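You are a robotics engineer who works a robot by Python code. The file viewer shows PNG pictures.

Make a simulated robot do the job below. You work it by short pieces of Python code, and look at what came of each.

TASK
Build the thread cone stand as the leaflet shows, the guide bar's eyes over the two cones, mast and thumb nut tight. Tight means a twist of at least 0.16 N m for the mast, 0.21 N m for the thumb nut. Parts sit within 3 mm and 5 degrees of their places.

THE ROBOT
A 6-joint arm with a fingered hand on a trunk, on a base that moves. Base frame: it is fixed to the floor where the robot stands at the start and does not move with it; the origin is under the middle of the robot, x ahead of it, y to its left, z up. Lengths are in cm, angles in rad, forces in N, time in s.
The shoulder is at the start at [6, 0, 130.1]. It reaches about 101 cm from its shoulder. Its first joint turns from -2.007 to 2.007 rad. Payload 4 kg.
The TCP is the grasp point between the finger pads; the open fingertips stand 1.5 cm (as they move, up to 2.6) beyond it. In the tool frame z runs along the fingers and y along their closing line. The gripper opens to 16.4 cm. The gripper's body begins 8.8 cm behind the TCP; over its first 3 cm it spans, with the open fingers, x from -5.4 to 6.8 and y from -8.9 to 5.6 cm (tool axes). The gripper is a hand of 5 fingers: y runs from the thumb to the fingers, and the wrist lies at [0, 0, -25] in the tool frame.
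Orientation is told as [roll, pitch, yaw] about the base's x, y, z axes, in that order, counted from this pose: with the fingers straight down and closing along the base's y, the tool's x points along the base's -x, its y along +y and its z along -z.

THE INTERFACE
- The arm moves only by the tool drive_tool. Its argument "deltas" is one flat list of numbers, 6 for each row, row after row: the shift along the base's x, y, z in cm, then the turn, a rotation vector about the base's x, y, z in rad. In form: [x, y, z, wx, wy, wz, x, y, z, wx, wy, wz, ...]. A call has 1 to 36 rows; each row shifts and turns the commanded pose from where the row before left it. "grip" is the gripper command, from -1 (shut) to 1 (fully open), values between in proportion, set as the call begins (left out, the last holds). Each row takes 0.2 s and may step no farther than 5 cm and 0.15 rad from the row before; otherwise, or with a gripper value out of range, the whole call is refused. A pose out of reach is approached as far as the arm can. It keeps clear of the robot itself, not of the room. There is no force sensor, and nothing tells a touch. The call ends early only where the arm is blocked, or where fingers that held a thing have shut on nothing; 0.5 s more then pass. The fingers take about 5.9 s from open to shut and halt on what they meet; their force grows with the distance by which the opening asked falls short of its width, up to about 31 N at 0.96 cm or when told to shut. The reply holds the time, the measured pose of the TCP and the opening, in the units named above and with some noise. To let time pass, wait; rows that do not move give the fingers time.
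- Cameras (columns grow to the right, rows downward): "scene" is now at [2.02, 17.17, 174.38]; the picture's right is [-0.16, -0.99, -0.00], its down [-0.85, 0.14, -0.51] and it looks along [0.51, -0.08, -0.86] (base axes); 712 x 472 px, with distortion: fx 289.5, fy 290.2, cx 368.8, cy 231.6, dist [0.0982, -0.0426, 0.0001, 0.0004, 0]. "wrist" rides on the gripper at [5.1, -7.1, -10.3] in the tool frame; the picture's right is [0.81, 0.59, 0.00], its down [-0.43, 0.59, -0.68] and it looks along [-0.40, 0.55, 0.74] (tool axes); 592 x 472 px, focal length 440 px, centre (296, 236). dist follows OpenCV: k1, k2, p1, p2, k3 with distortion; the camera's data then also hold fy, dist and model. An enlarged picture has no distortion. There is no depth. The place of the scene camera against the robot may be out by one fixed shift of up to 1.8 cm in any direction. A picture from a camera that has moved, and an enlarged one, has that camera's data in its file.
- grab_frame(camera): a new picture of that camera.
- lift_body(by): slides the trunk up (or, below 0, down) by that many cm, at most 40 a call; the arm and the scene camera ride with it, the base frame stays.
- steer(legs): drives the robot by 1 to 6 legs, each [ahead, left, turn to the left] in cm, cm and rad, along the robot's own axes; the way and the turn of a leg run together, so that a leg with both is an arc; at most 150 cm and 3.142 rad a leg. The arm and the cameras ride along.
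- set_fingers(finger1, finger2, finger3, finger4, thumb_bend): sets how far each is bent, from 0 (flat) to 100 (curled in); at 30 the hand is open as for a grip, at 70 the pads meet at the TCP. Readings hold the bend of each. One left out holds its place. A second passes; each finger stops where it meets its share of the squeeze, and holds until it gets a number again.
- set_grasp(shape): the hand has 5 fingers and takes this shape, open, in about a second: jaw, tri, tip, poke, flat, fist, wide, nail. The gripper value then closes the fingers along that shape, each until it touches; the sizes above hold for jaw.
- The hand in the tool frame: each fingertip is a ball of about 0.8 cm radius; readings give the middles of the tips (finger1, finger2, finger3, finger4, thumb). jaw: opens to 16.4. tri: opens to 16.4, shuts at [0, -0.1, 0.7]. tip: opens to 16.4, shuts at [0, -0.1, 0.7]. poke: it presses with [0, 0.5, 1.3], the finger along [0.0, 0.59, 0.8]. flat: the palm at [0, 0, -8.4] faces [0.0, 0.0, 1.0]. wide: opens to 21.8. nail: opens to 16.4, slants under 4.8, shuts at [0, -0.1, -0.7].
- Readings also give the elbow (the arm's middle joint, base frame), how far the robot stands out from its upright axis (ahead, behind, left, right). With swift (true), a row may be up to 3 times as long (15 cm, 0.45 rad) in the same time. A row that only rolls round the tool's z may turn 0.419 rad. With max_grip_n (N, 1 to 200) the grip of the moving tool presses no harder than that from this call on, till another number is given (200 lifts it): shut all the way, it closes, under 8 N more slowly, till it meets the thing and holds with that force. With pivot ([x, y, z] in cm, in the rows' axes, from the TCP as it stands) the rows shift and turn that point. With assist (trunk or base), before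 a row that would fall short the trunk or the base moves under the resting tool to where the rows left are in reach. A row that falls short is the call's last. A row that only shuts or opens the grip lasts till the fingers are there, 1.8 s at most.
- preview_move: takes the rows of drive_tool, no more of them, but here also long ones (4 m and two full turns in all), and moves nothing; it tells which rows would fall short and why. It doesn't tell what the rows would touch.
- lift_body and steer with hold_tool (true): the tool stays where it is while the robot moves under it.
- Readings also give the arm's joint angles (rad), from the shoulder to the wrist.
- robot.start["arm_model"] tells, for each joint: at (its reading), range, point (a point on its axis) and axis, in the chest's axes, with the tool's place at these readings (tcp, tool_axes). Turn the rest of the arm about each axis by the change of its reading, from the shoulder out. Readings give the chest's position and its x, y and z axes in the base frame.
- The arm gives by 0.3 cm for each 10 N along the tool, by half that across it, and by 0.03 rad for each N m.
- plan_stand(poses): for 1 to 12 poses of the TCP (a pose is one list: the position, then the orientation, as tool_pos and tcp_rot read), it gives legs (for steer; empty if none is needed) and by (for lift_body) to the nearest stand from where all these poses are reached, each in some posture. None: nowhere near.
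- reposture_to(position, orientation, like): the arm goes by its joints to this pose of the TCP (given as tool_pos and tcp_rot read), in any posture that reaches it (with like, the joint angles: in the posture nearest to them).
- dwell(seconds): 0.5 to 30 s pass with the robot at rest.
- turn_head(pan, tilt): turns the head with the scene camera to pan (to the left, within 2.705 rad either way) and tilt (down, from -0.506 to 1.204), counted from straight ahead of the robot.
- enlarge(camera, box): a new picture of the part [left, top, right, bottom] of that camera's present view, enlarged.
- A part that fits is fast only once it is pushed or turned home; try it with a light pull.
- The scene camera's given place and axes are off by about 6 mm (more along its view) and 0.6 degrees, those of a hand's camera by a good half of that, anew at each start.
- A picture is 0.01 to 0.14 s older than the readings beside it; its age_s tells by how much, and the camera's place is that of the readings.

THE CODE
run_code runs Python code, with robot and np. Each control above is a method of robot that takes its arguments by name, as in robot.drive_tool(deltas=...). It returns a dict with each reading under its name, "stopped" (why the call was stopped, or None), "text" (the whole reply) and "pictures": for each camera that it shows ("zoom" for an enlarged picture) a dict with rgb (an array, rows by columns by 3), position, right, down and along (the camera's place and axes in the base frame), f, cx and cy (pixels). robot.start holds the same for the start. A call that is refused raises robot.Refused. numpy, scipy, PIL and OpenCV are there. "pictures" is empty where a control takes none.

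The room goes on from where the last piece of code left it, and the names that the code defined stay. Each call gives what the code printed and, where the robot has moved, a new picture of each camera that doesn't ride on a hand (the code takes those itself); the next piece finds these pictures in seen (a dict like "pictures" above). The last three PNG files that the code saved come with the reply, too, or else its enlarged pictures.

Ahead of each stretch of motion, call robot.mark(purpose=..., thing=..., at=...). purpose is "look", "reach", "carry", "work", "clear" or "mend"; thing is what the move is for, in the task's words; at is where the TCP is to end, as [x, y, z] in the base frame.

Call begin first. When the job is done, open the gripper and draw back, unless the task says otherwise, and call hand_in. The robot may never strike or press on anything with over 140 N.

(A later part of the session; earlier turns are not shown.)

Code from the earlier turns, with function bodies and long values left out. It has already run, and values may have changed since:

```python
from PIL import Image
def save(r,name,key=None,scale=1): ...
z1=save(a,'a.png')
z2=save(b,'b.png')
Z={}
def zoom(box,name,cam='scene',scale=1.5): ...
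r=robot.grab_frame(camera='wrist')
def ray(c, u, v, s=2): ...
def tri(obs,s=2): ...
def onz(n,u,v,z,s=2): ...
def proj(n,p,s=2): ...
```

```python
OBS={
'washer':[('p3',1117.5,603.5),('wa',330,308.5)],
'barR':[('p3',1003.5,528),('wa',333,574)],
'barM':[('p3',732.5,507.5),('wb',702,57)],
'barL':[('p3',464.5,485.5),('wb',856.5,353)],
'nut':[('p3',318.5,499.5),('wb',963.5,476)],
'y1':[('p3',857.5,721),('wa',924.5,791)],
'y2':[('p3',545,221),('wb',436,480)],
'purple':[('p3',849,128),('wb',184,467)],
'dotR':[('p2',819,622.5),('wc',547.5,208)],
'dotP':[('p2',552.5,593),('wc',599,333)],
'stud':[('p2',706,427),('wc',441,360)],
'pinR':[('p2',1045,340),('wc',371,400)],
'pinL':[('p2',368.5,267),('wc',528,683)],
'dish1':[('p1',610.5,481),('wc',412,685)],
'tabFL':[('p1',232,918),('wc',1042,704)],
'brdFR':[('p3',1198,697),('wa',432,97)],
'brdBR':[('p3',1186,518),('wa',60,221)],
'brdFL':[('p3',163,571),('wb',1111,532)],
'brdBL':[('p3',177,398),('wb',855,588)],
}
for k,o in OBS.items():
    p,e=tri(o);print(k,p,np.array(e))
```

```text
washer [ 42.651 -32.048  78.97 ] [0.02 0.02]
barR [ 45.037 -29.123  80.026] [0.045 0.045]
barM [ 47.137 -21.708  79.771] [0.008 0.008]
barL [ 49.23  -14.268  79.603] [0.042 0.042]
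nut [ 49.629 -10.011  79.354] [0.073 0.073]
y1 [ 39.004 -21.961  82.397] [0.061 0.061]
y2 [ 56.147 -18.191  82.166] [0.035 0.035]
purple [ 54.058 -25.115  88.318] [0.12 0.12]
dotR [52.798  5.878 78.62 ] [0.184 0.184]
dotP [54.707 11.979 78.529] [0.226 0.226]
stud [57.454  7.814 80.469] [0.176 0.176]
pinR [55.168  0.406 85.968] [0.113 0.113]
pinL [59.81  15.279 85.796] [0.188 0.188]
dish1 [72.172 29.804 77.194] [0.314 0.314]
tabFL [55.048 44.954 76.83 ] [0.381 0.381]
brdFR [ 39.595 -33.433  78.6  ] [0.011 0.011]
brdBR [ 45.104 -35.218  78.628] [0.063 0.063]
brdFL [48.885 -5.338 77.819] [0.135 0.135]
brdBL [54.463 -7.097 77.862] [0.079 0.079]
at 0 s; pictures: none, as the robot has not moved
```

```python
for i in range(3):
    r=robot.grab_frame(camera='wrist'); print({k:v for k,v in r.items() if k!='pictures'}, r['pictures']['wrist']['position'], r['pictures']['wrist']['along'].tolist())
print(robot.preview_move(deltas=[10,0,0,0,0,0]))
from scipy.spatial.transform import Rotation as Rot
from scipy.optimize import least_squares
for n in Z: Z[n]['cam']='wrist' if Z[n]['rgb'].shape[1]==592 else 'scene'
CAL={'wrist':np.zeros(6),'scene':np.zeros(6)}
def campose(c,cal=None):
    cal=CAL if cal is None else cal
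    if 'R0' not in c:
        R=np.stack([c['right'],c['down'],c['along']],1).astype(float)
        U,_,V=np.linalg.svd(R);c['R0']=U@V
    R=c['R0'];e=cal[c['cam']]
    return np.array(c['position'])+R@e[:3], R@Rot.from_rotvec(e[3:]).as_matrix()
def ray(c,u,v,s=2):
    o,R=campose(c)
    x=((u+0.5)/s-0.5-c['cx'])/c['f']; y=((v+0.5)/s-0.5-c['cy'])/c['f']
    d=R@np.array([x,y,1.]);return o,d/np.linalg.norm(d)
def proj(n,p,s=2,cal=None):
    c=Z[n] if isinstance(n,str) else n;o,R=campose(c,cal);q=(np.array(p)-o)@R
    return np.stack([(q[...,0]/q[...,2]*c['f']+c['cx']+.5)*s-.5,(q[...,1]/q[...,2]*c['f']+c['cy']+.5)*s-.5],-1)
def zoom(box,name,cam='scene',scale=2):
    a=robot.enlarge(camera=cam,box=[int(round(b)) for b in box]); Z[name]=dict(save(a,name+'.png',scale=scale)); Z[name]['cam']=cam; return Z[name]
SAMEZ=[['barR','barM','barL'],['y1','y2'],['dotR','dotP'],['pinR','pinL'],['brdFR','brdBR','brdFL','brdBL']]
def BA(verbose=True):
    keys=list(OBS);P0=np.array([tri(OBS[k])[0] for k in keys])
    def res(x):
        cal={'wrist':x[:6],'scene':x[6:12]};P=dict(zip(keys,x[12:].reshape(-1,3)));r=[]
        for k in keys:
            for n,u,v in OBS[k]:
                r+=list((proj(n,P[k],2,cal)-[u,v])/np.hypot(1.2,0.0002*2*Z[n]['f']))
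        for g in SAMEZ:
            m=np.mean([P[k][2] for k in g]); r+=[(P[k][2]-m)/0.01 for k in g]
        r+=list(x[:3]/0.25)+list(x[3:6]/0.005)+list(x[6:9]/1.0)+list(x[9:12]/0.01)
        return np.array(r)
    s=least_squares(res,np.r_[CAL['wrist'],CAL['scene'],P0.ravel()],x_scale='jac')
    CAL['wrist']=s.x[:6];CAL['scene']=s.x[6:12]
    sd=np.sqrt(np.diag(np.linalg.inv(s.jac.T@s.jac)))
    P=dict(zip(keys,s.x[12:].reshape(-1,3)))
    if verbose:
        print('cost',2*s.cost,len(s.fun)-len(s.x));print('wrist',s.x[:3],s.x[3:6]*1000,sd[:3],sd[3:6]*1000);print('scene',s.x[6:9],s.x[9:12]*1000,sd[6:9],sd[9:12]*1000)
        for i,k in enumerate(keys): print(k,P[k],sd[12+3*i:15+3*i],[(n,round(float(np.linalg.norm(proj(n,P[k])-[u,v])),1)) for n,u,v in OBS[k]])
    return P
P=BA()
```

```text
{'stopped': None, 'text': 'taken', 'taken': ''} [ 28.73 -42.31 115.22] [0.3972, 0.5469, -0.737]
{'stopped': None, 'text': 'taken', 'taken': ''} [ 28.73 -42.31 115.22] [0.3972, 0.5469, -0.737]
{'stopped': None, 'text': 'taken', 'taken': ''} [ 28.73 -42.31 115.22] [0.3972, 0.5469, -0.737]
{'stopped': None, 'text': 'every row is in reach\nfingertips at the last pose, as now bent (base frame): [[35.3, -37.9, 104.2], [38.5, -27.8, 104.2], [49.1, -27.8, 104.2], [52.3, -37.9, 104.2], [43.8, -44.1, 104.2]]', 'every row is in reach': '', 'fingertips at the last pose, as now bent (base frame)': [[35.3, -37.9, 104.2], [38.5, -27.8, 104.2], [49.1, -27.8, 104.2], [52.3, -37.9, 104.2], [43.8, -44.1, 104.2]], 'pictures': {}}
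cost 10.505465644128735 32
wrist [ 0.005 -0.009 -0.013] [-0.616  3.372 -0.224] [0.246 0.247 0.245] [2.241 4.105 3.847]
scene [-0.186 -0.124  0.147] [ 0.452 -4.488 12.144] [0.747 0.47  0.851] [3.956 4.668 3.886]
washer [ 42.973 -31.629  77.819] [0.348 0.277 0.568] [('p3', 0.0), ('wa', 0.0)]
barR [ 45.358 -28.654  79.016] [0.364 0.291 0.549] [('p3', 0.9), ('wa', 0.4)]
barM [ 47.422 -21.151  79.015] [0.386 0.339 0.549] [('p3', 0.4), ('wb', 0.2)]
barL [ 49.493 -13.657  79.015] [0.411 0.402 0.549] [('p3', 0.2), ('wb', 0.1)]
nut [49.887 -9.369 78.829] [0.421 0.441 0.553] [('p3', 0.1), ('wb', 0.1)]
y1 [ 39.201 -21.363  81.616] [0.321 0.329 0.519] [('p3', 0.5), ('wa', 0.2)]
y2 [ 56.441 -17.668  81.616] [0.469 0.376 0.519] [('p3', 0.3), ('wb', 0.2)]
purple [ 54.326 -24.671  87.76 ] [0.432 0.322 0.456] [('p3', 0.8), ('wb', 0.4)]
dotR [53.052  6.569 78.313] [0.478 0.604 0.567] [('p2', 0.5), ('wc', 0.5)]
dotP [54.959 12.667 78.312] [0.507 0.672 0.567] [('p2', 0.8), ('wc', 0.6)]
stud [57.711  8.461 80.237] [0.521 0.628 0.547] [('p2', 0.5), ('wc', 0.4)]
pinR [55.398  1.008 85.718] [0.477 0.545 0.487] [('p2', 0.8), ('wc', 0.7)]
pinL [60.039 15.874 85.717] [0.55  0.709 0.488] [('p2', 0.3), ('wc', 0.4)]
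dish1 [72.478 30.422 77.177] [0.729 0.899 0.606] [('p1', 0.1), ('wc', 0.1)]
tabFL [55.338 45.695 76.879] [0.609 1.07  0.625] [('p1', 1.6), ('wc', 1.5)]
brdFR [ 39.865 -33.041  77.36 ] [0.325 0.27  0.57 ] [('p3', 1.3), ('wa', 0.6)]
brdBR [ 45.504 -34.88   77.361] [0.368 0.272 0.571] [('p3', 0.5), ('wa', 0.2)]
brdFL [49.132 -4.667 77.36 ] [0.424 0.487 0.57 ] [('p3', 1.2), ('wb', 0.7)]
brdBL [54.758 -6.454 77.362] [0.473 0.475 0.57 ] [('p3', 0.5), ('wb', 0.5)]
at 0 s; pictures: scene
```

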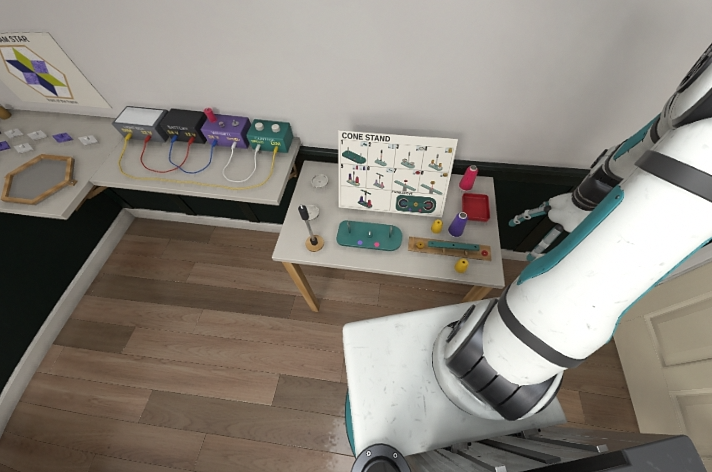

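```python
zt=76.9
print('disc top',tri([('p1',654,778),('wc',765,574)]))
ft,_=tri([('p1',643,745),('wc',778,650)]);print('foot top',ft)
def onvert(n,u,v,xy):
    o,d=ray(Z[n],u,v);t=((np.array(xy[:2])-o[:2])@d[:2])/(d[:2]@d[:2]);return o+t*d
print('knob top',onvert('p1',532,431,ft),'tip',onvert('p1',518,395,ft),'knob bottom',onvert('p1',563,519,ft))
kt=onvert('p1',532,431,ft);print('knob dia',np.linalg.norm(onz('p1',492,435,kt[2])-onz('p1',573,428,kt[2])))
print('dish2',onz('p1',707,168,77.18),'dia',np.linalg.norm(onz('p1',621,160,78.2)-onz('p1',790,152,78.2)))
print('pink',onz('p4',699,144,87.76))
z1['cam']='scene';z2['cam']='scene';Z['z1']=z1;Z['z2']=z2
BL=onz('z1',66,402,zt,1);BR=onz('z1',578,450,zt,1);print('leaflet bottom',BL,BR,np.linalg.norm(BL-BR))
for h in [94,96,98,100,102,104]:
    a=onz('z1',66,26,h,1);b=onz('z1',651,71,h,1);print(h,a,b,np.linalg.norm(a-b))
print('table',[onz('z2',u,v,zt,1) for u,v in [(5,336),(104,45),(662,96),(695,418)]])
print('tray',[onz('p4',u,v,79.4) for u,v in [(595,425),(860,450),(885,705)]])
print('y dia',np.linalg.norm(onz('p3',741,785,zt+.3)-onz('p3',895,790,zt+.3)),'cone dia',np.linalg.norm(onz('p3',665,325,zt)-onz('p3',854,335,zt)))
print('nut dia',np.linalg.norm(onz('wb',897,476,78.83)-onz('wb',1031,476,78.83)),'washer',np.linalg.norm(onz('wa',258,306,77.82)-onz('wa',404,310,77.82)))
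```

```text
disc top (array([58.285, 29.669, 77.512]), [0.05077053284928604, 0.050770532849285205])
foot top [58.29  29.643 80.053]
knob top [ 58.291  29.641 100.031] tip [ 58.283  29.674 101.951] knob bottom [58.289 29.648 95.08 ]
knob dia 2.5267933630283004
dish2 [88.257 25.174 77.18 ] dia 7.27008826950678
pink [ 75.022 -35.968  87.76 ]
leaflet bottom [73.501 18.724 76.9  ] [ 61.368 -21.665  76.9  ] 42.17196093997044
94 [98.702 14.037 94.   ] [ 84.933 -31.324  94.   ] 47.404030347840994
96 [96.299 14.119 96.   ] [ 82.874 -30.112  96.   ] 46.223611710983796
98 [93.897 14.2   98.   ] [ 80.814 -28.901  98.   ] 45.0431930741266
100 [ 91.495  14.282 100.   ] [ 78.755 -27.69  100.   ] 43.86277443726941
102 [ 89.092  14.364 102.   ] [ 76.695 -26.478 102.   ] 42.68235580041222
104 [ 86.69   14.446 104.   ] [ 74.636 -25.267 104.   ] 41.50193716355503
table [array([54.932, 45.673, 76.9  ]), array([102.145,  30.661,  76.9  ]), array([ 77.322, -48.786,  76.9  ]), array([ 30.084, -33.797,  76.9  ])]
tray [array([ 69.626, -32.598,  79.4  ]), array([ 66.821, -41.646,  79.4  ]), array([ 56.139, -38.345,  79.4  ])]
y dia 4.357663603502597 cone dia 5.750314253512138
nut dia 2.750131129088205 washer 2.190937376746857
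at 0 s; pictures: none, as the robot has not moved
```

```python
zoom([260,240,520,420],'legs',scale=2)
poses=[[58.3,29.6,98,0,0,1.2],[57.7,8.5,106,0,0,1.2],[88.3,25.2,78.5,0,0,-1],[75,-36,86,0,0,0],[39.2,-21.4,80,0,0,0],[43,-31.6,78,0,0,0],[39.2,-21.4,92,0,0,0]]
print(robot.plan_stand(poses=poses)['text'])
```

```text
legs: [[22.5, 7.5, 0.0]]
by: -10.0
at 0 s; pictures: scene, legs.png
```

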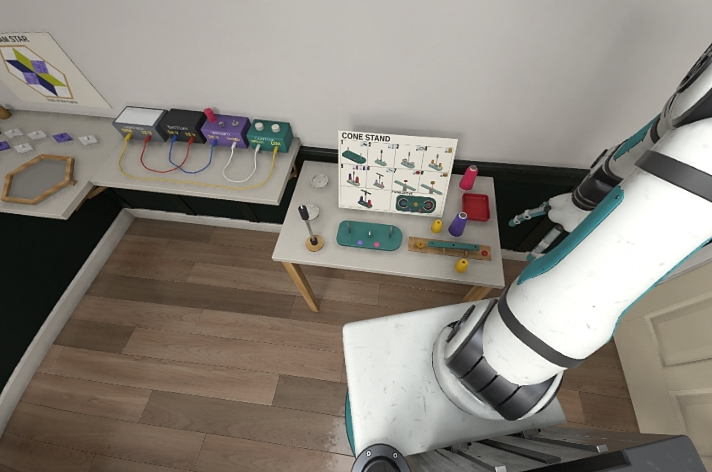

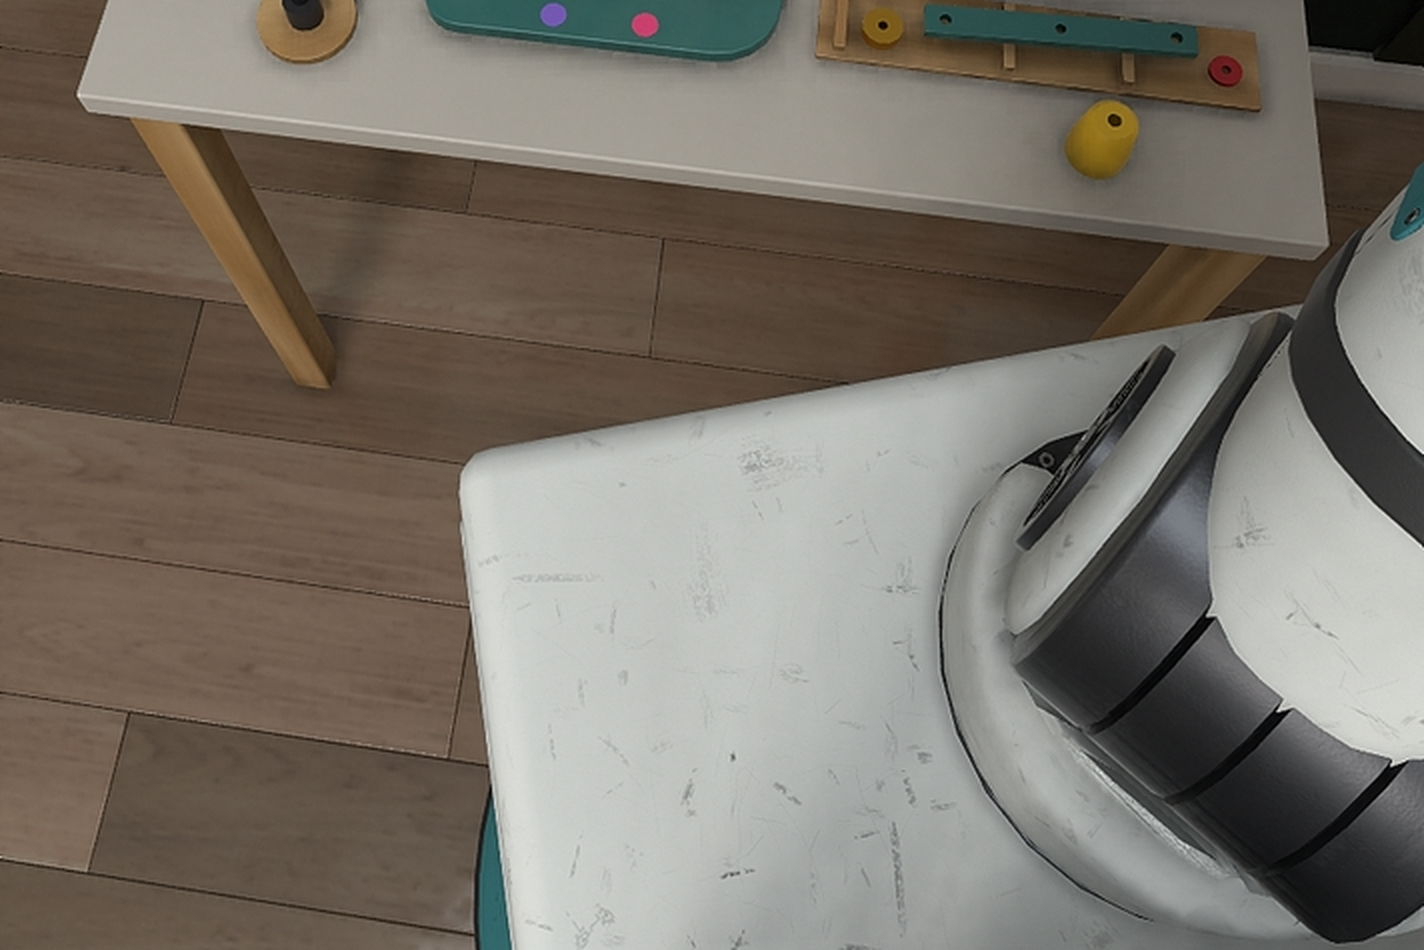

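```python
print(onz('legs',315,385,0),onz('legs',465,460,118))
p0=np.array([33.85,-35.15,104.9])
for rr,z in [(66,78),(67,78),(68,78),(69,78),(70,78),(68.5,86),(70,86),(34,98),(34,108),(32,104),(32,79)]:
    t=np.array([6+rr,0,z]);print(rr,z,robot.preview_move(deltas=[10,25,0,0,0,0]+list(t-p0-[10,25,0])+[0,0,0])['text'].split('fingertips')[0][:400])
```

```text
[56.373 42.126  0.   ] [ 16.189  20.377 118.   ]
66 78 every row is in reach

67 78 every row is in reach

68 78 every row is in reach

69 78 every row is in reach

70 78 every row is in reach

68.5 86 every row is in reach

70 86 every row is in reach

34 98 every row is in reach

34 108 every row is in reach

32 104 every row is in reach

32 79 every row is in reach
at 0 s; pictures: scene
```

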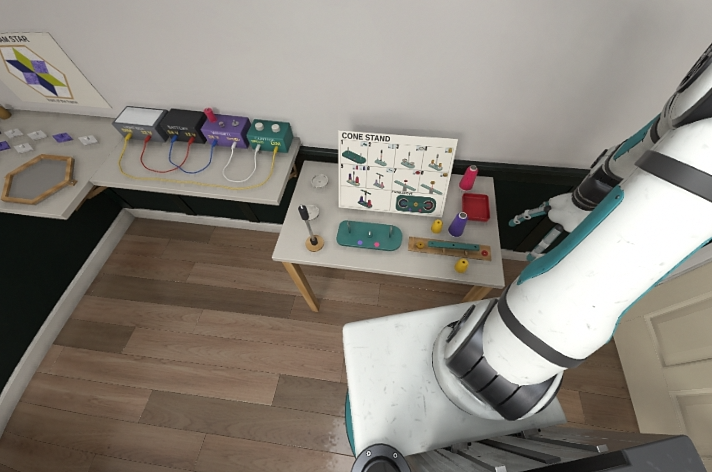

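```python
robot.mark(purpose='reach',thing='mast',at=[58.3,29.6,98])
r=robot.steer(legs=[[16.3,10.6,-0.25]]);print(r['text'])
def shot(name,cam='wrist',scale=2):
    a=robot.grab_frame(camera=cam); Z[name]=dict(save(a,name+'.png',scale=scale)); Z[name]['cam']=cam; return Z[name]
shot('w1');print(Z['w1']['position'])
```

```text
clock: 2.1
tool_pos: [42.1, -34.28, 104.85]
tcp_rot: [0.001, 0.002, -0.249]
grip_width: 16.39
shape: jaw
bend: [30.0, 30.0, 30.0, 30.0, 30.0]
fingertips: [[8.47, -2.74, 0.72], [5.29, 7.31, 0.69], [-5.31, 7.29, 0.72], [-8.5, -2.86, 0.63], [0.01, -9.03, 0.68]]
joint angles: [0.901, 0.428, 0.0, 2.093, 0.0, 0.621, -2.471]
elbow: [31.4, -9.91, 160.52]
trunk travel left (down, up): [-82.9, 16.1]
robot x, y, heading: [18.11, 8.43, -0.255]
stands out: [43.6, 32.4, 30.8, 45.1]
chest position: [17.96, 8.15, 130.04]
chest axes: [[0.9687, -0.248, -0.001], [0.248, 0.9687, 0.0004], [0.0009, -0.0006, 1.0]]
head pan, tilt: [-0.162, 1.031]
[ 35.39 -39.86 115.2 ]
at 2 s; pictures: scene, w1.png
```

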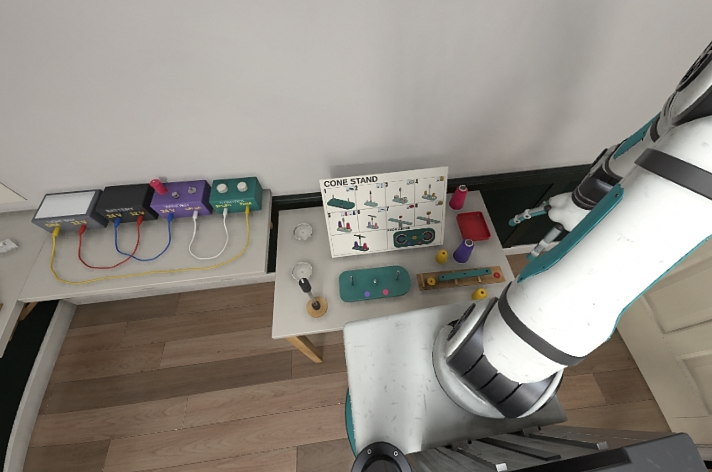

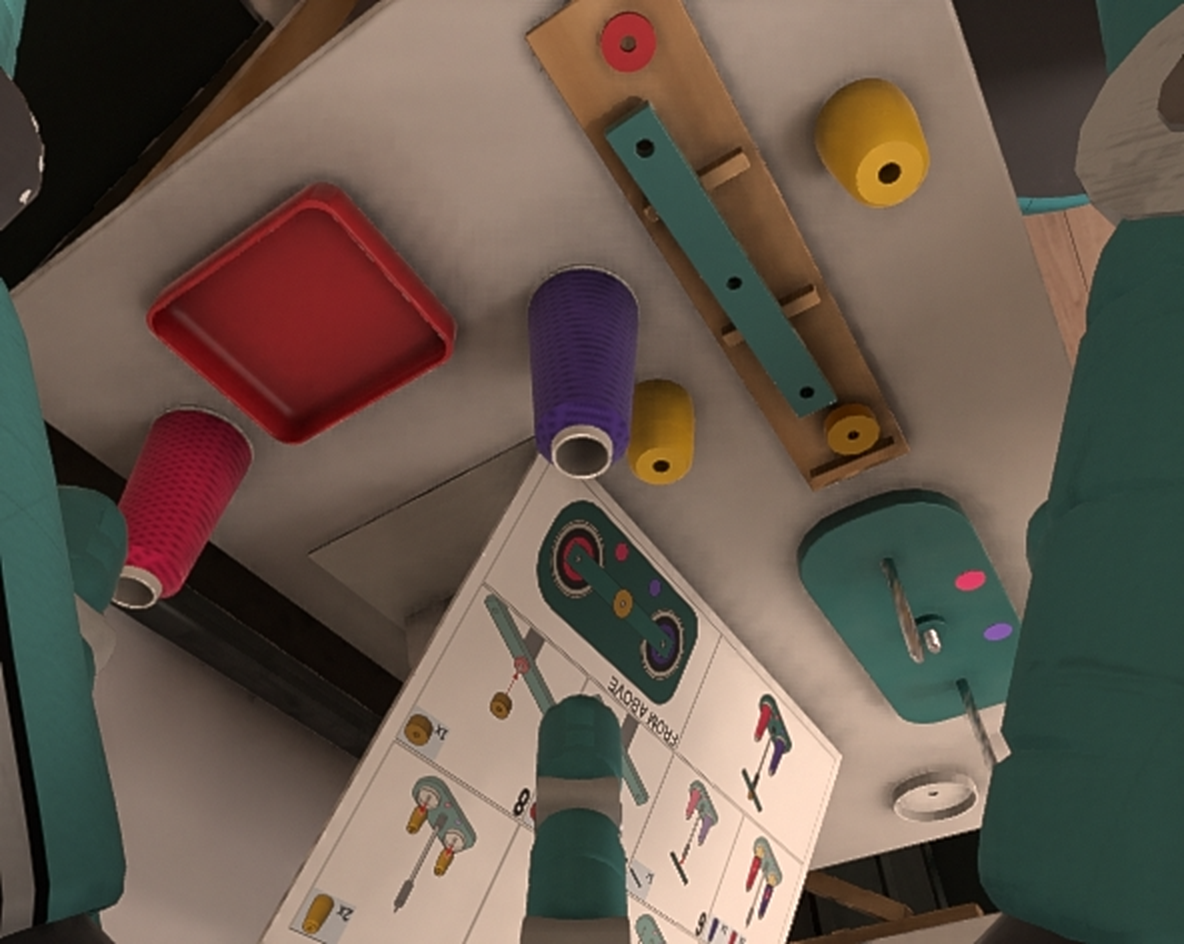

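```python
import cv2
from scipy.ndimage import map_coordinates, gaussian_filter
CNT=[0]
def raw(cam):
    a=robot.grab_frame(camera=cam);c=dict(a['pictures'][cam]);c['cam']=cam;return c
def look(cam,p,zf=6,rawc=None):
    c=rawc or raw(cam);o,R=campose(c);q=(np.array(p)-o)@R
    x,y=q[:2]/q[2]
    if cam=='scene':
        r2=x*x+y*y;k=1+0.0982*r2-0.0426*r2*r2;x*=k;y*=k
    u=x*c['f']+c['cx'];v=y*c['f']+c['cy'];H,W=c['rgb'].shape[:2]
    if not(0<u<W and 0<v<H) or q[2]<0: return None
    w=W/zf/2;h=H/zf/2;u=np.clip(u,w,W-w);v=np.clip(v,h,H-h)
    a=robot.enlarge(camera=cam,box=[int(round(b)) for b in [u-w,v-h,u+w,v+h]])
    CNT[0]+=1;n=cam[0]+'_%d'%CNT[0];Z[n]=dict(a['pictures']['zoom']);Z[n]['cam']=cam;return n
def circ(c,r,n=90,a0=0,a1=2*np.pi):
    t=np.linspace(a0,a1,n,endpoint=False);return np.array(c)+r*np.stack([np.cos(t),np.sin(t),0*t],1)
def rect(n,c,half,N=300):
    g=(np.arange(N)+.5)/N*2*half-half
    X,Y=np.meshgrid(g,g);pts=np.stack([c[0]-Y,c[1]-X,0*X+c[2]],-1)  # up=+x, left=+y
    uv=proj(n,pts,1).astype('float32')
    return cv2.remap(np.ascontiguousarray(Z[n]['rgb']).astype('uint8'),uv[...,0],uv[...,1],cv2.INTER_CUBIC)
def fitcirc(n,c,r,search=0.5,rs=0.12,sign=0):
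    """find a level circle of about radius r near c (on plane z=c[2]); returns centre, radius, inlier share"""
    c=np.array(c,float);half=r*(1+rs)+search+0.15;o,R=campose(Z[n]);res=max(np.linalg.norm(c-o)/Z[n]['f']/1.5,half/250);N=int(2*half/res);res=2*half/N
    im=np.sqrt(rect(n,c,half,N).astype(float)+10);im=gaussian_filter(im,(1,1,0))
    gy,gx=np.gradient(im,axis=(0,1))
    t=np.linspace(0,2*np.pi,72,endpoint=False);ct,st=np.cos(t),np.sin(t)
    def G(a,b):
        d=gx*a+gy*b;m=np.linalg.norm(d,axis=2)
        if sign: m=m*(np.sign(d.sum(2))==sign)
        return m
    Gs=[G(a,b) for a,b in zip(ct,st)];cap=np.percentile(np.hypot(gx,gy).sum(2),97)*0.6
    S=int(search/res);m=N//2;best=(-1,)
    for rr in np.arange(r*(1-rs),r*(1+rs)+1e-6,res*0.7):
        acc=np.zeros((2*S+1,2*S+1))
        for g,a,b in zip(Gs,ct,st):
            i=int(round(m+rr/res*b));j=int(round(m+rr/res*a));acc+=np.minimum(g[i-S:i+S+1,j-S:j+S+1],cap)
        k=np.unravel_index(acc.argmax(),acc.shape)
        if acc[k]>best[0]:best=(acc[k],m+k[1]-S,m+k[0]-S,rr/res)
    x=np.array(best[1:],float)
    for w in (3,2):
        d=np.linspace(-w,w,8*w+1);pts=[]
        for g,a,b in zip(Gs,ct,st):
            v=map_coordinates(g,[x[1]+(x[2]+d)*b,x[0]+(x[2]+d)*a],order=1);k=v.argmax()
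            if 0<k<len(d)-1 and v[k]>cap*0.25:
                ww=np.clip(v-0.6*v[k],0,None);dd=(ww@d)/ww.sum();pts.append([x[0]+(x[2]+dd)*a,x[1]+(x[2]+dd)*b])
        pts=np.array(pts)
        if len(pts)<8: break
        x=least_squares(lambda x:np.hypot(*(pts-x[:2]).T)-x[2],x,loss='cauchy',f_scale=0.5).x
    inl=(np.abs(np.hypot(*(pts-x[:2]).T)-x[2])<1).sum()/72 if len(pts)>=8 else 0
    cc=c+[-((x[1]+.5)*res-half),-((x[0]+.5)*res-half),0]
    return cc,x[2]*res,inl
def tile(n,c,half,curves=(),label='',N=300,pts=()):
    o,R=campose(Z[n]);uv=proj(n,c,1);hp=half/((np.array(c)-o)@R[:,2])*Z[n]['f'];k=N/2/hp
    M=np.array([[k,0,N/2-k*uv[0]],[0,k,N/2-k*uv[1]]])
    im=cv2.warpAffine(np.ascontiguousarray(Z[n]['rgb']).astype('uint8'),M,(N,N),flags=cv2.INTER_CUBIC)
    im=np.clip(im*(235/max(np.percentile(im,99.5),60)),0,255).astype('uint8')
    for cv in curves:
        for q in (proj(n,cv,1)-uv)*k+N/2: cv2.circle(im,(int(q[0]*16),int(q[1]*16)),8,(0,255,0),-1,cv2.LINE_AA,4)
    for p in pts:
        q=(proj(n,p,1)-uv)*k+N/2;cv2.drawMarker(im,(int(round(q[0])),int(round(q[1]))),(255,0,0),cv2.MARKER_CROSS,9,1)
    cv2.putText(im,label+' '+n,(3,14),0,0.5,(255,255,0),1,cv2.LINE_AA)
    return im,(n,uv,k,N)
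MON={}
def montage(ts,name='m',cols=4):
    N=ts[0][0].shape[0];cols=min(cols,len(ts));rows=-(-len(ts)//cols);im=np.zeros((rows*N,cols*N,3),'uint8')
    for i,(t,_) in enumerate(ts): im[i//cols*N:(i//cols+1)*N,i%cols*N:(i%cols+1)*N]=t
    Image.fromarray(im).save(name+'.png');MON[name]=([m for _,m in ts],cols,N)
def pick(name,x,y):
    ms,cols,N=MON[name];n,uv,k,_=ms[int(y//N)*cols+int(x//N)];q=(np.array([x%N,y%N])-N/2)/k+uv;q=(q+.5)*2-.5;return (n,q[0],q[1])
RAD={'washer':1.1,'barR':0.4,'barM':0.36,'barL':0.4,'nut':0.3,'y1':0.45,'y2':0.45,'purple':1.2,'pink':1.2,'dotR':0.9,'dotP':0.9,'stud':0.28,'pinR':0.18,'pinL':0.18,'dish1':0.47,'dish2':0.47,'mtip':0.2}
P.update(pink=np.array([75.02,-35.97,87.76]),dish2=np.array([88.26,25.17,77.18]),mtip=np.array([58.29,29.65,101.95]))
def survey(cam,keys,name,search=0.5,zf=6):
    rc=raw(cam);ts=[];out={}
    for k in keys:
        o,R=campose(rc);dist=np.linalg.norm(P[k]-o);z=min(zf,rc['rgb'].shape[0]/(2*(RAD[k]*1.25+search+0.2)/dist*rc['f']))
        n=look(cam,P[k],max(z,1.05),rc)
        if n is None: continue
        c,r,q=fitcirc(n,P[k],RAD[k],search,rs=0.12 if RAD[k]>0.29 else 0.25);out[k]=(n,*proj(n,c))
        print(k,n,c-P[k],round(r,3),round(q,2));ts.append(tile(n,c,max(RAD[k]*1.4,0.8),[circ(c,r,24)],k,pts=[c]))
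    montage(ts,name,5);return out
s1=survey('scene',list(RAD),'m1')
s2=survey('wrist',[k for k in RAD if k not in('mtip','dish2','pinL')],'m2')
```

```text
washer s_1 [ 0.02 -0.08  0.  ] 1.096 0.92
barR s_2 [ 0.013 -0.075  0.   ] 0.395 1.0
barM s_3 [ 0.013 -0.072  0.   ] 0.358 1.0
barL s_4 [-0.001 -0.082  0.   ] 0.395 1.0
nut s_5 [-0.022 -0.07   0.   ] 0.321 1.0
y1 s_6 [-0.015 -0.067  0.   ] 0.443 1.0
y2 s_7 [-0.015 -0.081  0.   ] 0.443 1.0
purple s_8 [-0.038 -0.1    0.   ] 1.104 1.0
pink s_9 [-0.047 -0.06   0.   ] 1.101 0.94
dotR s_10 [-0.023 -0.035  0.   ] 0.91 1.0
dotP s_11 [-0.015 -0.066  0.   ] 0.902 1.0
stud s_12 [ 0.014 -0.066  0.   ] 0.303 0.89
pinR s_13 [-0.023 -0.052  0.   ] 0.203 1.0
pinL s_14 [-0.016 -0.05   0.   ] 0.202 0.97
dish1 s_15 [-0.04  -0.097  0.   ] 0.455 1.0
dish2 s_16 [-0.052 -0.082  0.   ] 0.454 1.0
mtip s_17 [-0.383  0.031  0.   ] 0.134 0.75
washer w_18 [-0.043  0.182  0.   ] 1.097 0.99
barR w_19 [-0.038  0.187  0.   ] 0.409 0.92
barM w_20 [-0.021  0.197  0.   ] 0.366 0.75
barL w_21 [-0.017  0.232  0.   ] 0.405 0.79
nut w_22 [-0.022  0.254  0.   ] 0.326 1.0
y1 w_23 [-0.043  0.196  0.   ] 0.451 1.0
y2 w_24 [-0.02   0.211  0.   ] 0.45 1.0
purple w_25 [-0.039  0.203  0.   ] 1.112 1.0
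pink w_26 [-0.092  0.208  0.   ] 1.109 0.68
dotR w_27 [0.026 0.34  0.   ] 0.909 1.0
dotP w_28 [0.054 0.383 0.   ] 0.907 1.0
stud w_29 [-0.47  -0.301  0.   ] 0.195 0.44
pinR w_30 [0.039 0.347 0.   ] 0.202 0.75
dish1 w_31 [0.132 0.47  0.   ] 0.455 1.0
at 2 s; pictures: m1.png, m2.png
```

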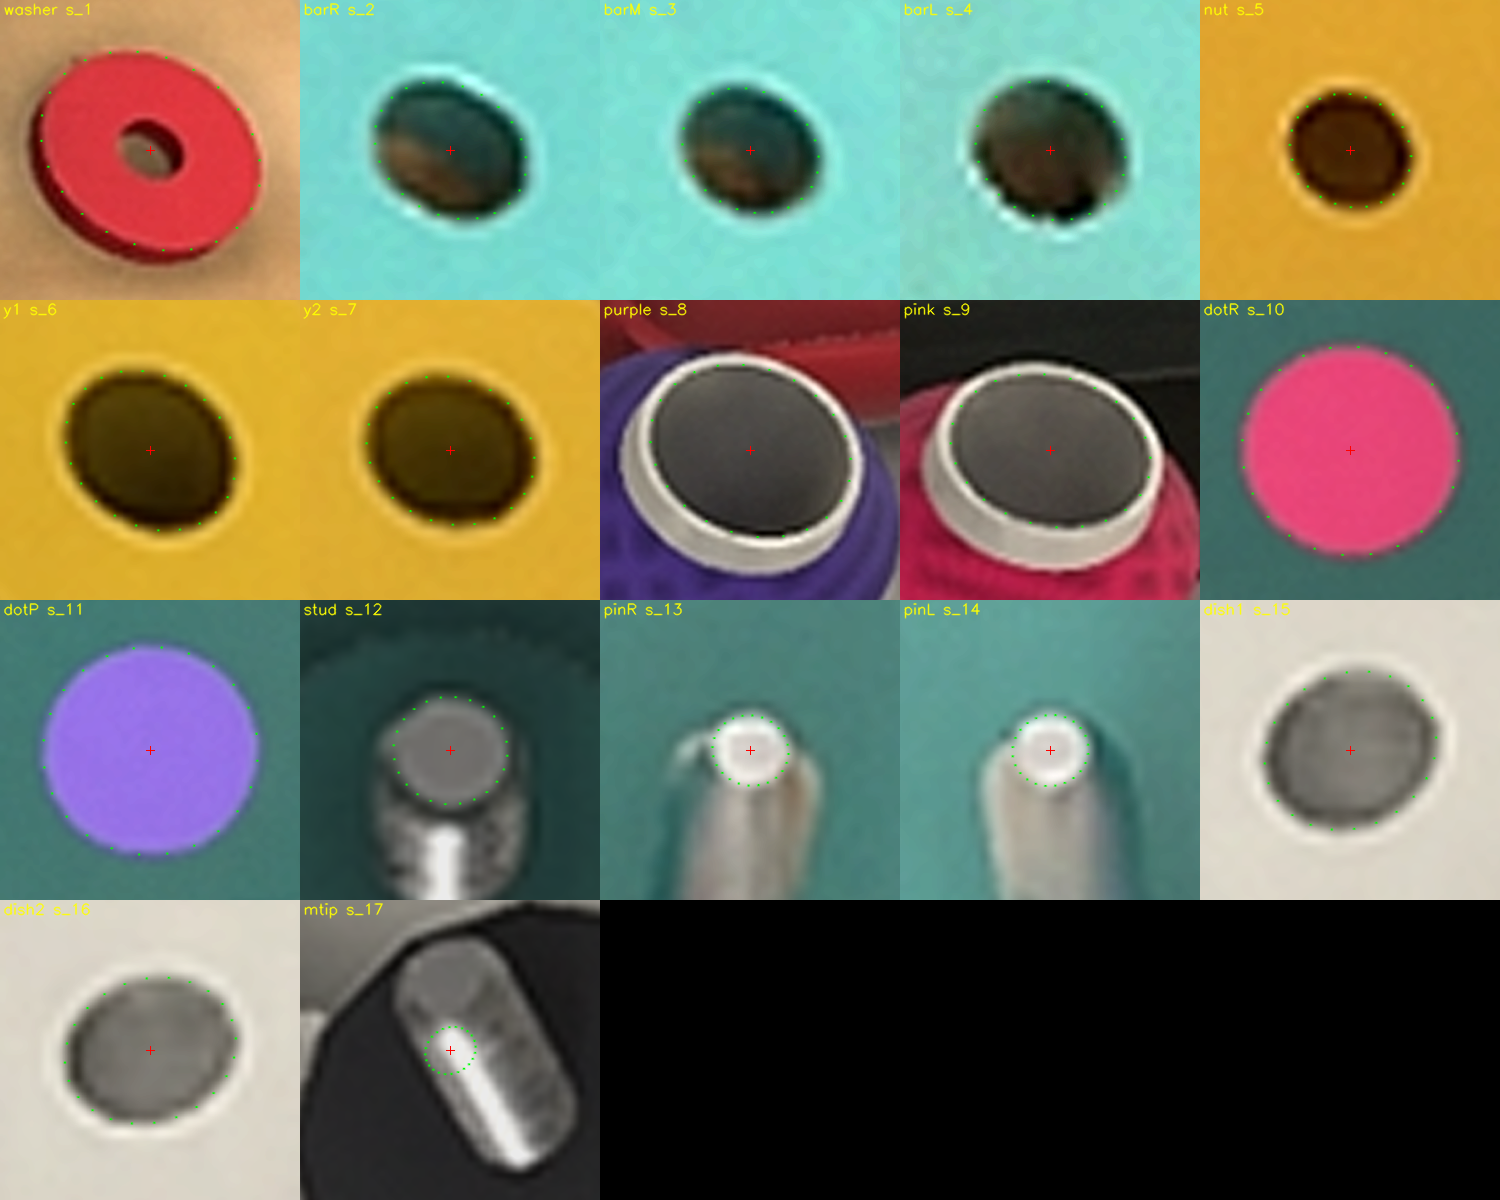

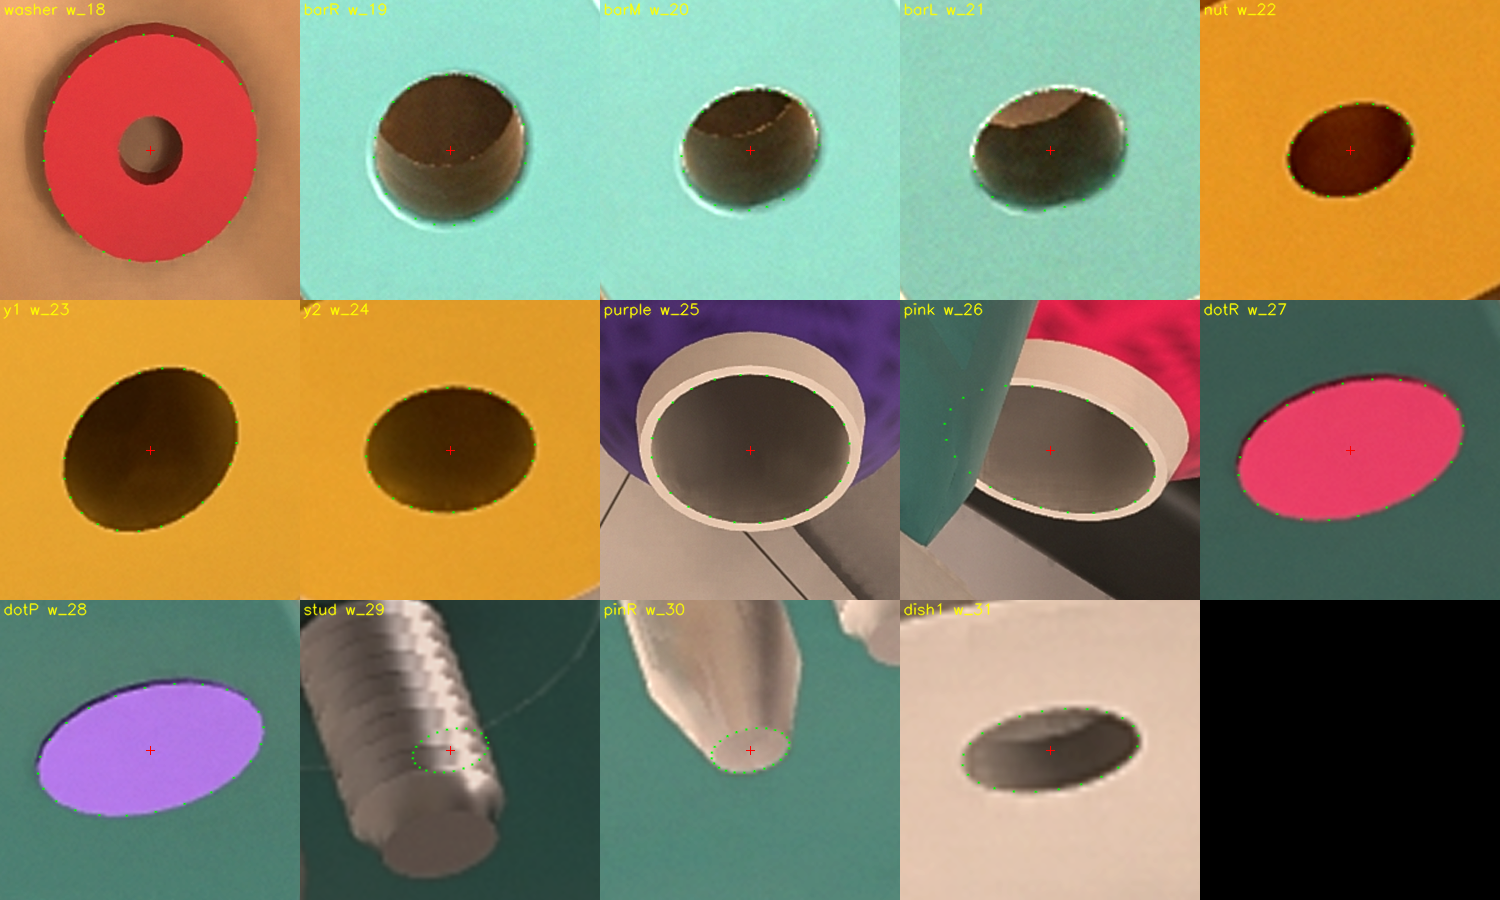

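```python
s1['mtip']=pick('m1',443,975);s2['stud']=pick('m2',441,843)
OBS['pink']=[('p4',699,144)];OBS['dish2']=[('p1',707,168)];OBS['mtip']=[('p1',518,395)]
for s in (s1,s2):
    for k,v in s.items(): OBS[k].append(v)
SAMEZ+= [['purple','pink'],['dish1','dish2']]
RAD.update(purple=1.1,pink=1.1,stud=0.3,pinR=0.2,pinL=0.2,dish1=0.45,dish2=0.45,nut=0.32,mtip=0.22)
R00=np.diag([-1.,1,-1])
AM=robot.start['arm_model']
def FK(r):
    q=np.array(r['joint angles'])-AM['at'];p=np.array(AM['tcp'],float);R=np.array(AM['tool_axes']).T
    for i in range(6,-1,-1):
        ax=np.array(AM['axis'][i],float)
        if not ax.any(): continue
        Q=Rot.from_rotvec(ax/np.linalg.norm(ax)*q[i]).as_matrix();p=Q@(p-AM['point'][i])+AM['point'][i];R=Q@R
    C=np.array(r['chest axes']).T
    return C@p+r['chest position'],Rot.from_matrix(C@R@R00).as_euler('xyz')
class S: pos=np.array([42.0,-34.22,104.9]); yaw=-0.25; tilt=np.zeros(2); last=r; log=[]
def gv(w,W=16.4): return float(np.clip(-1+2*w/W,-1,1))
def Rc(yaw,tilt): return Rot.from_rotvec([tilt[0],tilt[1],0])*Rot.from_rotvec([0,0,yaw])
def plan(wps,yaw=None,tilt=None,step=3.5,astep=0.13,blend=4,minrows=1,ease=True,yspan=(0,1)):
    pts=[S.pos.copy()]+[np.array(w,float) for w in wps];yaw=S.yaw if yaw is None else yaw;tilt=S.tilt if tilt is None else np.array(tilt,float)
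    path=[pts[0]]
    for i in range(1,len(pts)-1):
        a,b,c=pts[i-1:i+2];la,lc=np.linalg.norm(b-a),np.linalg.norm(c-b)
        bl=blend[i-1] if np.ndim(blend) else blend
        p0=b+(a-b)/la*min(bl,la*(0.5 if i>1 else 0.95));p2=b+(c-b)/lc*min(bl,lc*(0.5 if i<len(pts)-2 else 0.95))
        path+=[(1-t)**2*p0+2*t*(1-t)*b+t*t*p2 for t in np.linspace(0,1,15)]
    path=np.array(path+[pts[-1]]);s=np.r_[0,np.cumsum(np.linalg.norm(np.diff(path,axis=0),axis=1)+1e-9)];L=s[-1]
    A=np.hypot(abs(yaw-S.yaw)/(yspan[1]-yspan[0]),np.linalg.norm(tilt-S.tilt));n=minrows
    while True:
        i=np.arange(n)+.5;w=np.minimum(1,np.minimum(i+.4,n-i+.2)/2.5) if ease else np.ones(n);w/=w.sum()
        if w.max()*L<=step+1e-6 and w.max()*A<=astep+1e-6: break
        n+=1
    f=np.r_[0,np.cumsum(w)];Pp=np.stack([np.interp(f*L,s,path[:,j]) for j in range(3)],1)
    fy=np.clip((f-yspan[0])/(yspan[1]-yspan[0]),0,1)
    Rs=[Rc(S.yaw+(yaw-S.yaw)*y,S.tilt+(tilt-S.tilt)*x) for x,y in zip(f,fy)]
    rows=np.array([np.r_[Pp[j+1]-Pp[j],(Rs[j+1]*Rs[j].inv()).as_rotvec()] for j in range(n)])
    return rows,pts[-1],yaw,tilt
def wrap(a): return (a+np.pi)%(2*np.pi)-np.pi
def rep(r,tips=False):
    S.last=r;p,e=FK(r);S.log.append((S.pos.copy(),S.yaw,r))
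    print('t',r['clock'],'stop',r['stopped'],'| cmd',S.pos,round(S.yaw,3),'| read-cmd',np.array(r['tool_pos'])-S.pos,r['tcp_rot'][:2],round(wrap(r['tcp_rot'][2]-S.yaw),4),'| fk-cmd',p-S.pos,e[:2],round(wrap(e[2]-S.yaw),4),'| w',r['grip_width'],'q7',r['joint angles'][6],'trunk',r['trunk travel left (down, up)'][1])
    if tips: print('  bend',r['bend'],'tips',r['fingertips'])
    if r['stopped']: print(r['text'])
def go(wps,yaw=None,tilt=None,grip=None,force=None,hold=0,tips=False,**kw):
    rows,p,y,t=plan(wps,yaw,tilt,**kw)
    if hold: rows=np.vstack([rows,np.zeros((hold,6))])
    assert len(rows)<=36,len(rows)
    d=[float(x) for x in rows.ravel()]
    if np.abs(rows[:,:3]).sum()>3 or np.abs(rows[:,3:]).sum()>0.2:
        pv=robot.preview_move(deltas=d)['text'];assert pv.startswith('every row is in reach'),pv
    a={}
    if grip is not None:a['grip']=grip
    if force is not None:a['max_grip_n']=force
    r=robot.drive_tool(deltas=d,**a);S.pos,S.yaw,S.tilt=p,y,t;rep(r,tips);return r
robot.mark(purpose='reach',thing='mast',at=[58.3,29.65,98.3])
r=go([[58,-8,107.5],[58.3,29.65,106.5]],yaw=1.3,grip=gv(5.0),blend=25,step=3.6,tips=True)
print(r['pictures'].keys());shot('w2')
```

```text
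t 7.3 stop None | cmd [ 58.3   29.65 106.5 ] 1.3 | read-cmd [-0.03  0.08 -0.03] [0.004, 0.005] -0.002 | fk-cmd [-0.185  0.138  0.157] [0.003 0.006] -0.0004 | w 5.07 q7 -2.285 trunk 16.1
  bend [58.0, 58.0, 58.0, 58.0, 58.0] tips [[3.06, -1.03, 0.63], [1.9, 2.62, 0.71], [-1.94, 2.6, 0.69], [-3.1, -1.04, 0.64], [0.0, -3.21, 0.6]]
dict_keys([])
at 7 s; pictures: scene, w2.png
```

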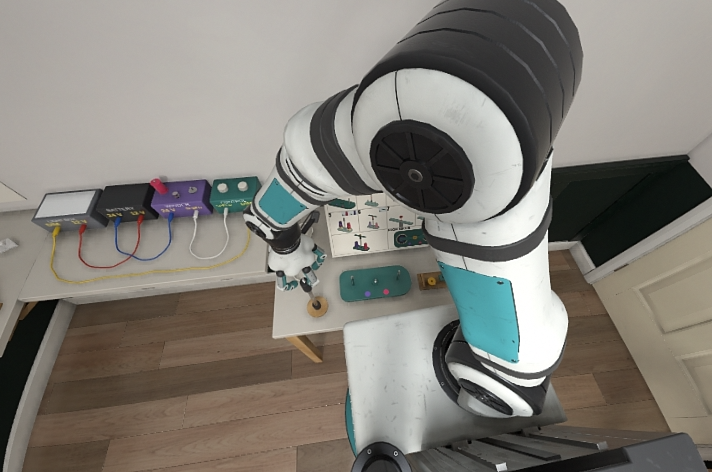

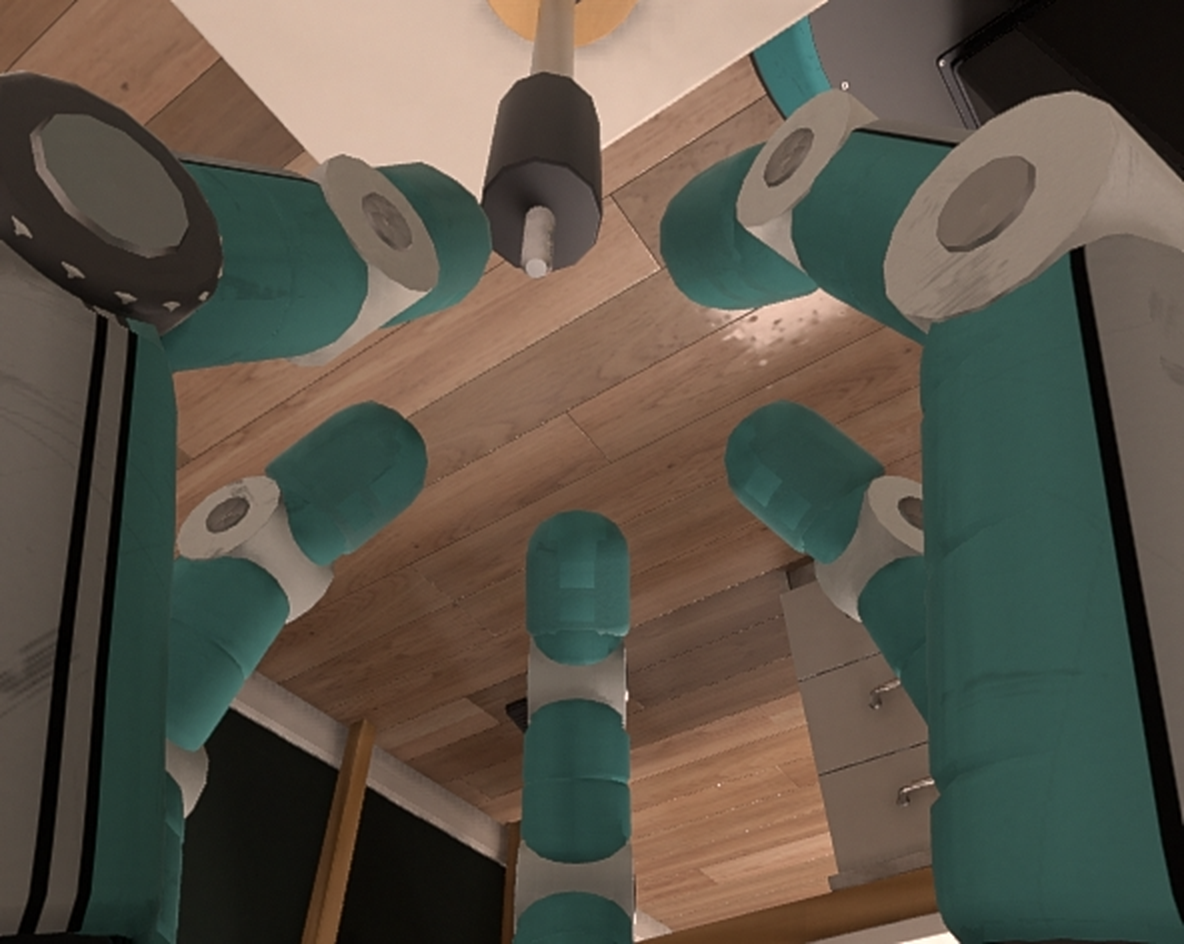

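```python
a36=np.radians(36);sn,cs=0.6759,0.7370
RCT=np.array([[np.cos(a36),np.sin(a36),0],[-np.sin(a36)*cs,np.cos(a36)*cs,-sn],[-np.sin(a36)*sn,np.cos(a36)*sn,cs]]).T
PCT=np.array([5.13,-7.06,-10.3])
def toolpose(c):
    campose(c);Rt=c['R0']@RCT.T;return np.array(c['position'])-Rt@PCT,Rt
for n in ['w0','w1','w2']:
    p,Rt=toolpose(Z[n]);print(n,p,Rot.from_matrix(Rt@R00).as_euler('xyz')*1000)
print(r['text']);print(FK(r))
p,Rt=toolpose(Z['w2'])
angs=np.radians([-18,54,126,198,270]);TT=np.stack([3.23*np.cos(angs),3.23*np.sin(angs),0*angs+0.66],1)
rc=raw('wrist');print(rc['position'],Z['w2']['position'])
tn=[look('wrist',p+Rt@(t+[-0.2,-0.15,0]),4,rc) for t in TT]
ts=[tile(n,p+Rt@t,1.3,label='f%d'%i,N=400,pts=[p+Rt@t]) for i,(n,t) in enumerate(zip(tn,TT))]
nm=look('wrist',P['mtip']-[0.3,0.3,1.5],4,rc);ts.append(tile(nm,P['mtip']-[0.3,0.3,1.5],2,N=400,pts=[P['mtip']]))
montage(ts,'m1',3)
```

```text
w0 [ 33.859 -35.249 104.92 ] [-0.396 -0.589  1.038]
w1 [ 42.097 -34.26  104.909] [   2.251    1.34  -249.574]
w2 [ 58.117  29.672 106.517] [   6.498    3.762 1298.277]
clock: 7.3
tool_pos: [58.27, 29.73, 106.47]
tcp_rot: [0.004, 0.005, 1.298]
grip_width: 5.07
shape: jaw
bend: [58.0, 58.0, 58.0, 58.0, 58.0]
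fingertips: [[3.06, -1.03, 0.63], [1.9, 2.62, 0.71], [-1.94, 2.6, 0.69], [-3.1, -1.04, 0.64], [0.0, -3.21, 0.6]]
joint angles: [-0.836, 0.318, 0.0, 2.206, 0.0, 0.623, -2.285]
elbow: [36.03, 14.86, 162.23]
joints allow a turn about the tool's z of: [5.236, -0.698]
trunk travel left (down, up): [-82.9, 16.1]
robot x, y, heading: [18.11, 8.44, -0.255]
stands out: [43.2, 32.4, 38.1, 32.1]
chest position: [18.06, 8.48, 130.11]
chest axes: [[0.9688, -0.248, -0.0006], [0.248, 0.9688, -0.0019], [0.0011, 0.0017, 1.0]]
head pan, tilt: [-0.162, 1.031]
(array([ 58.115,  29.788, 106.657]), array([0.003, 0.006, 1.3  ]))
[ 63.61  22.85 116.79] [ 63.61  22.85 116.79]
at 7 s; pictures: m1.png
```

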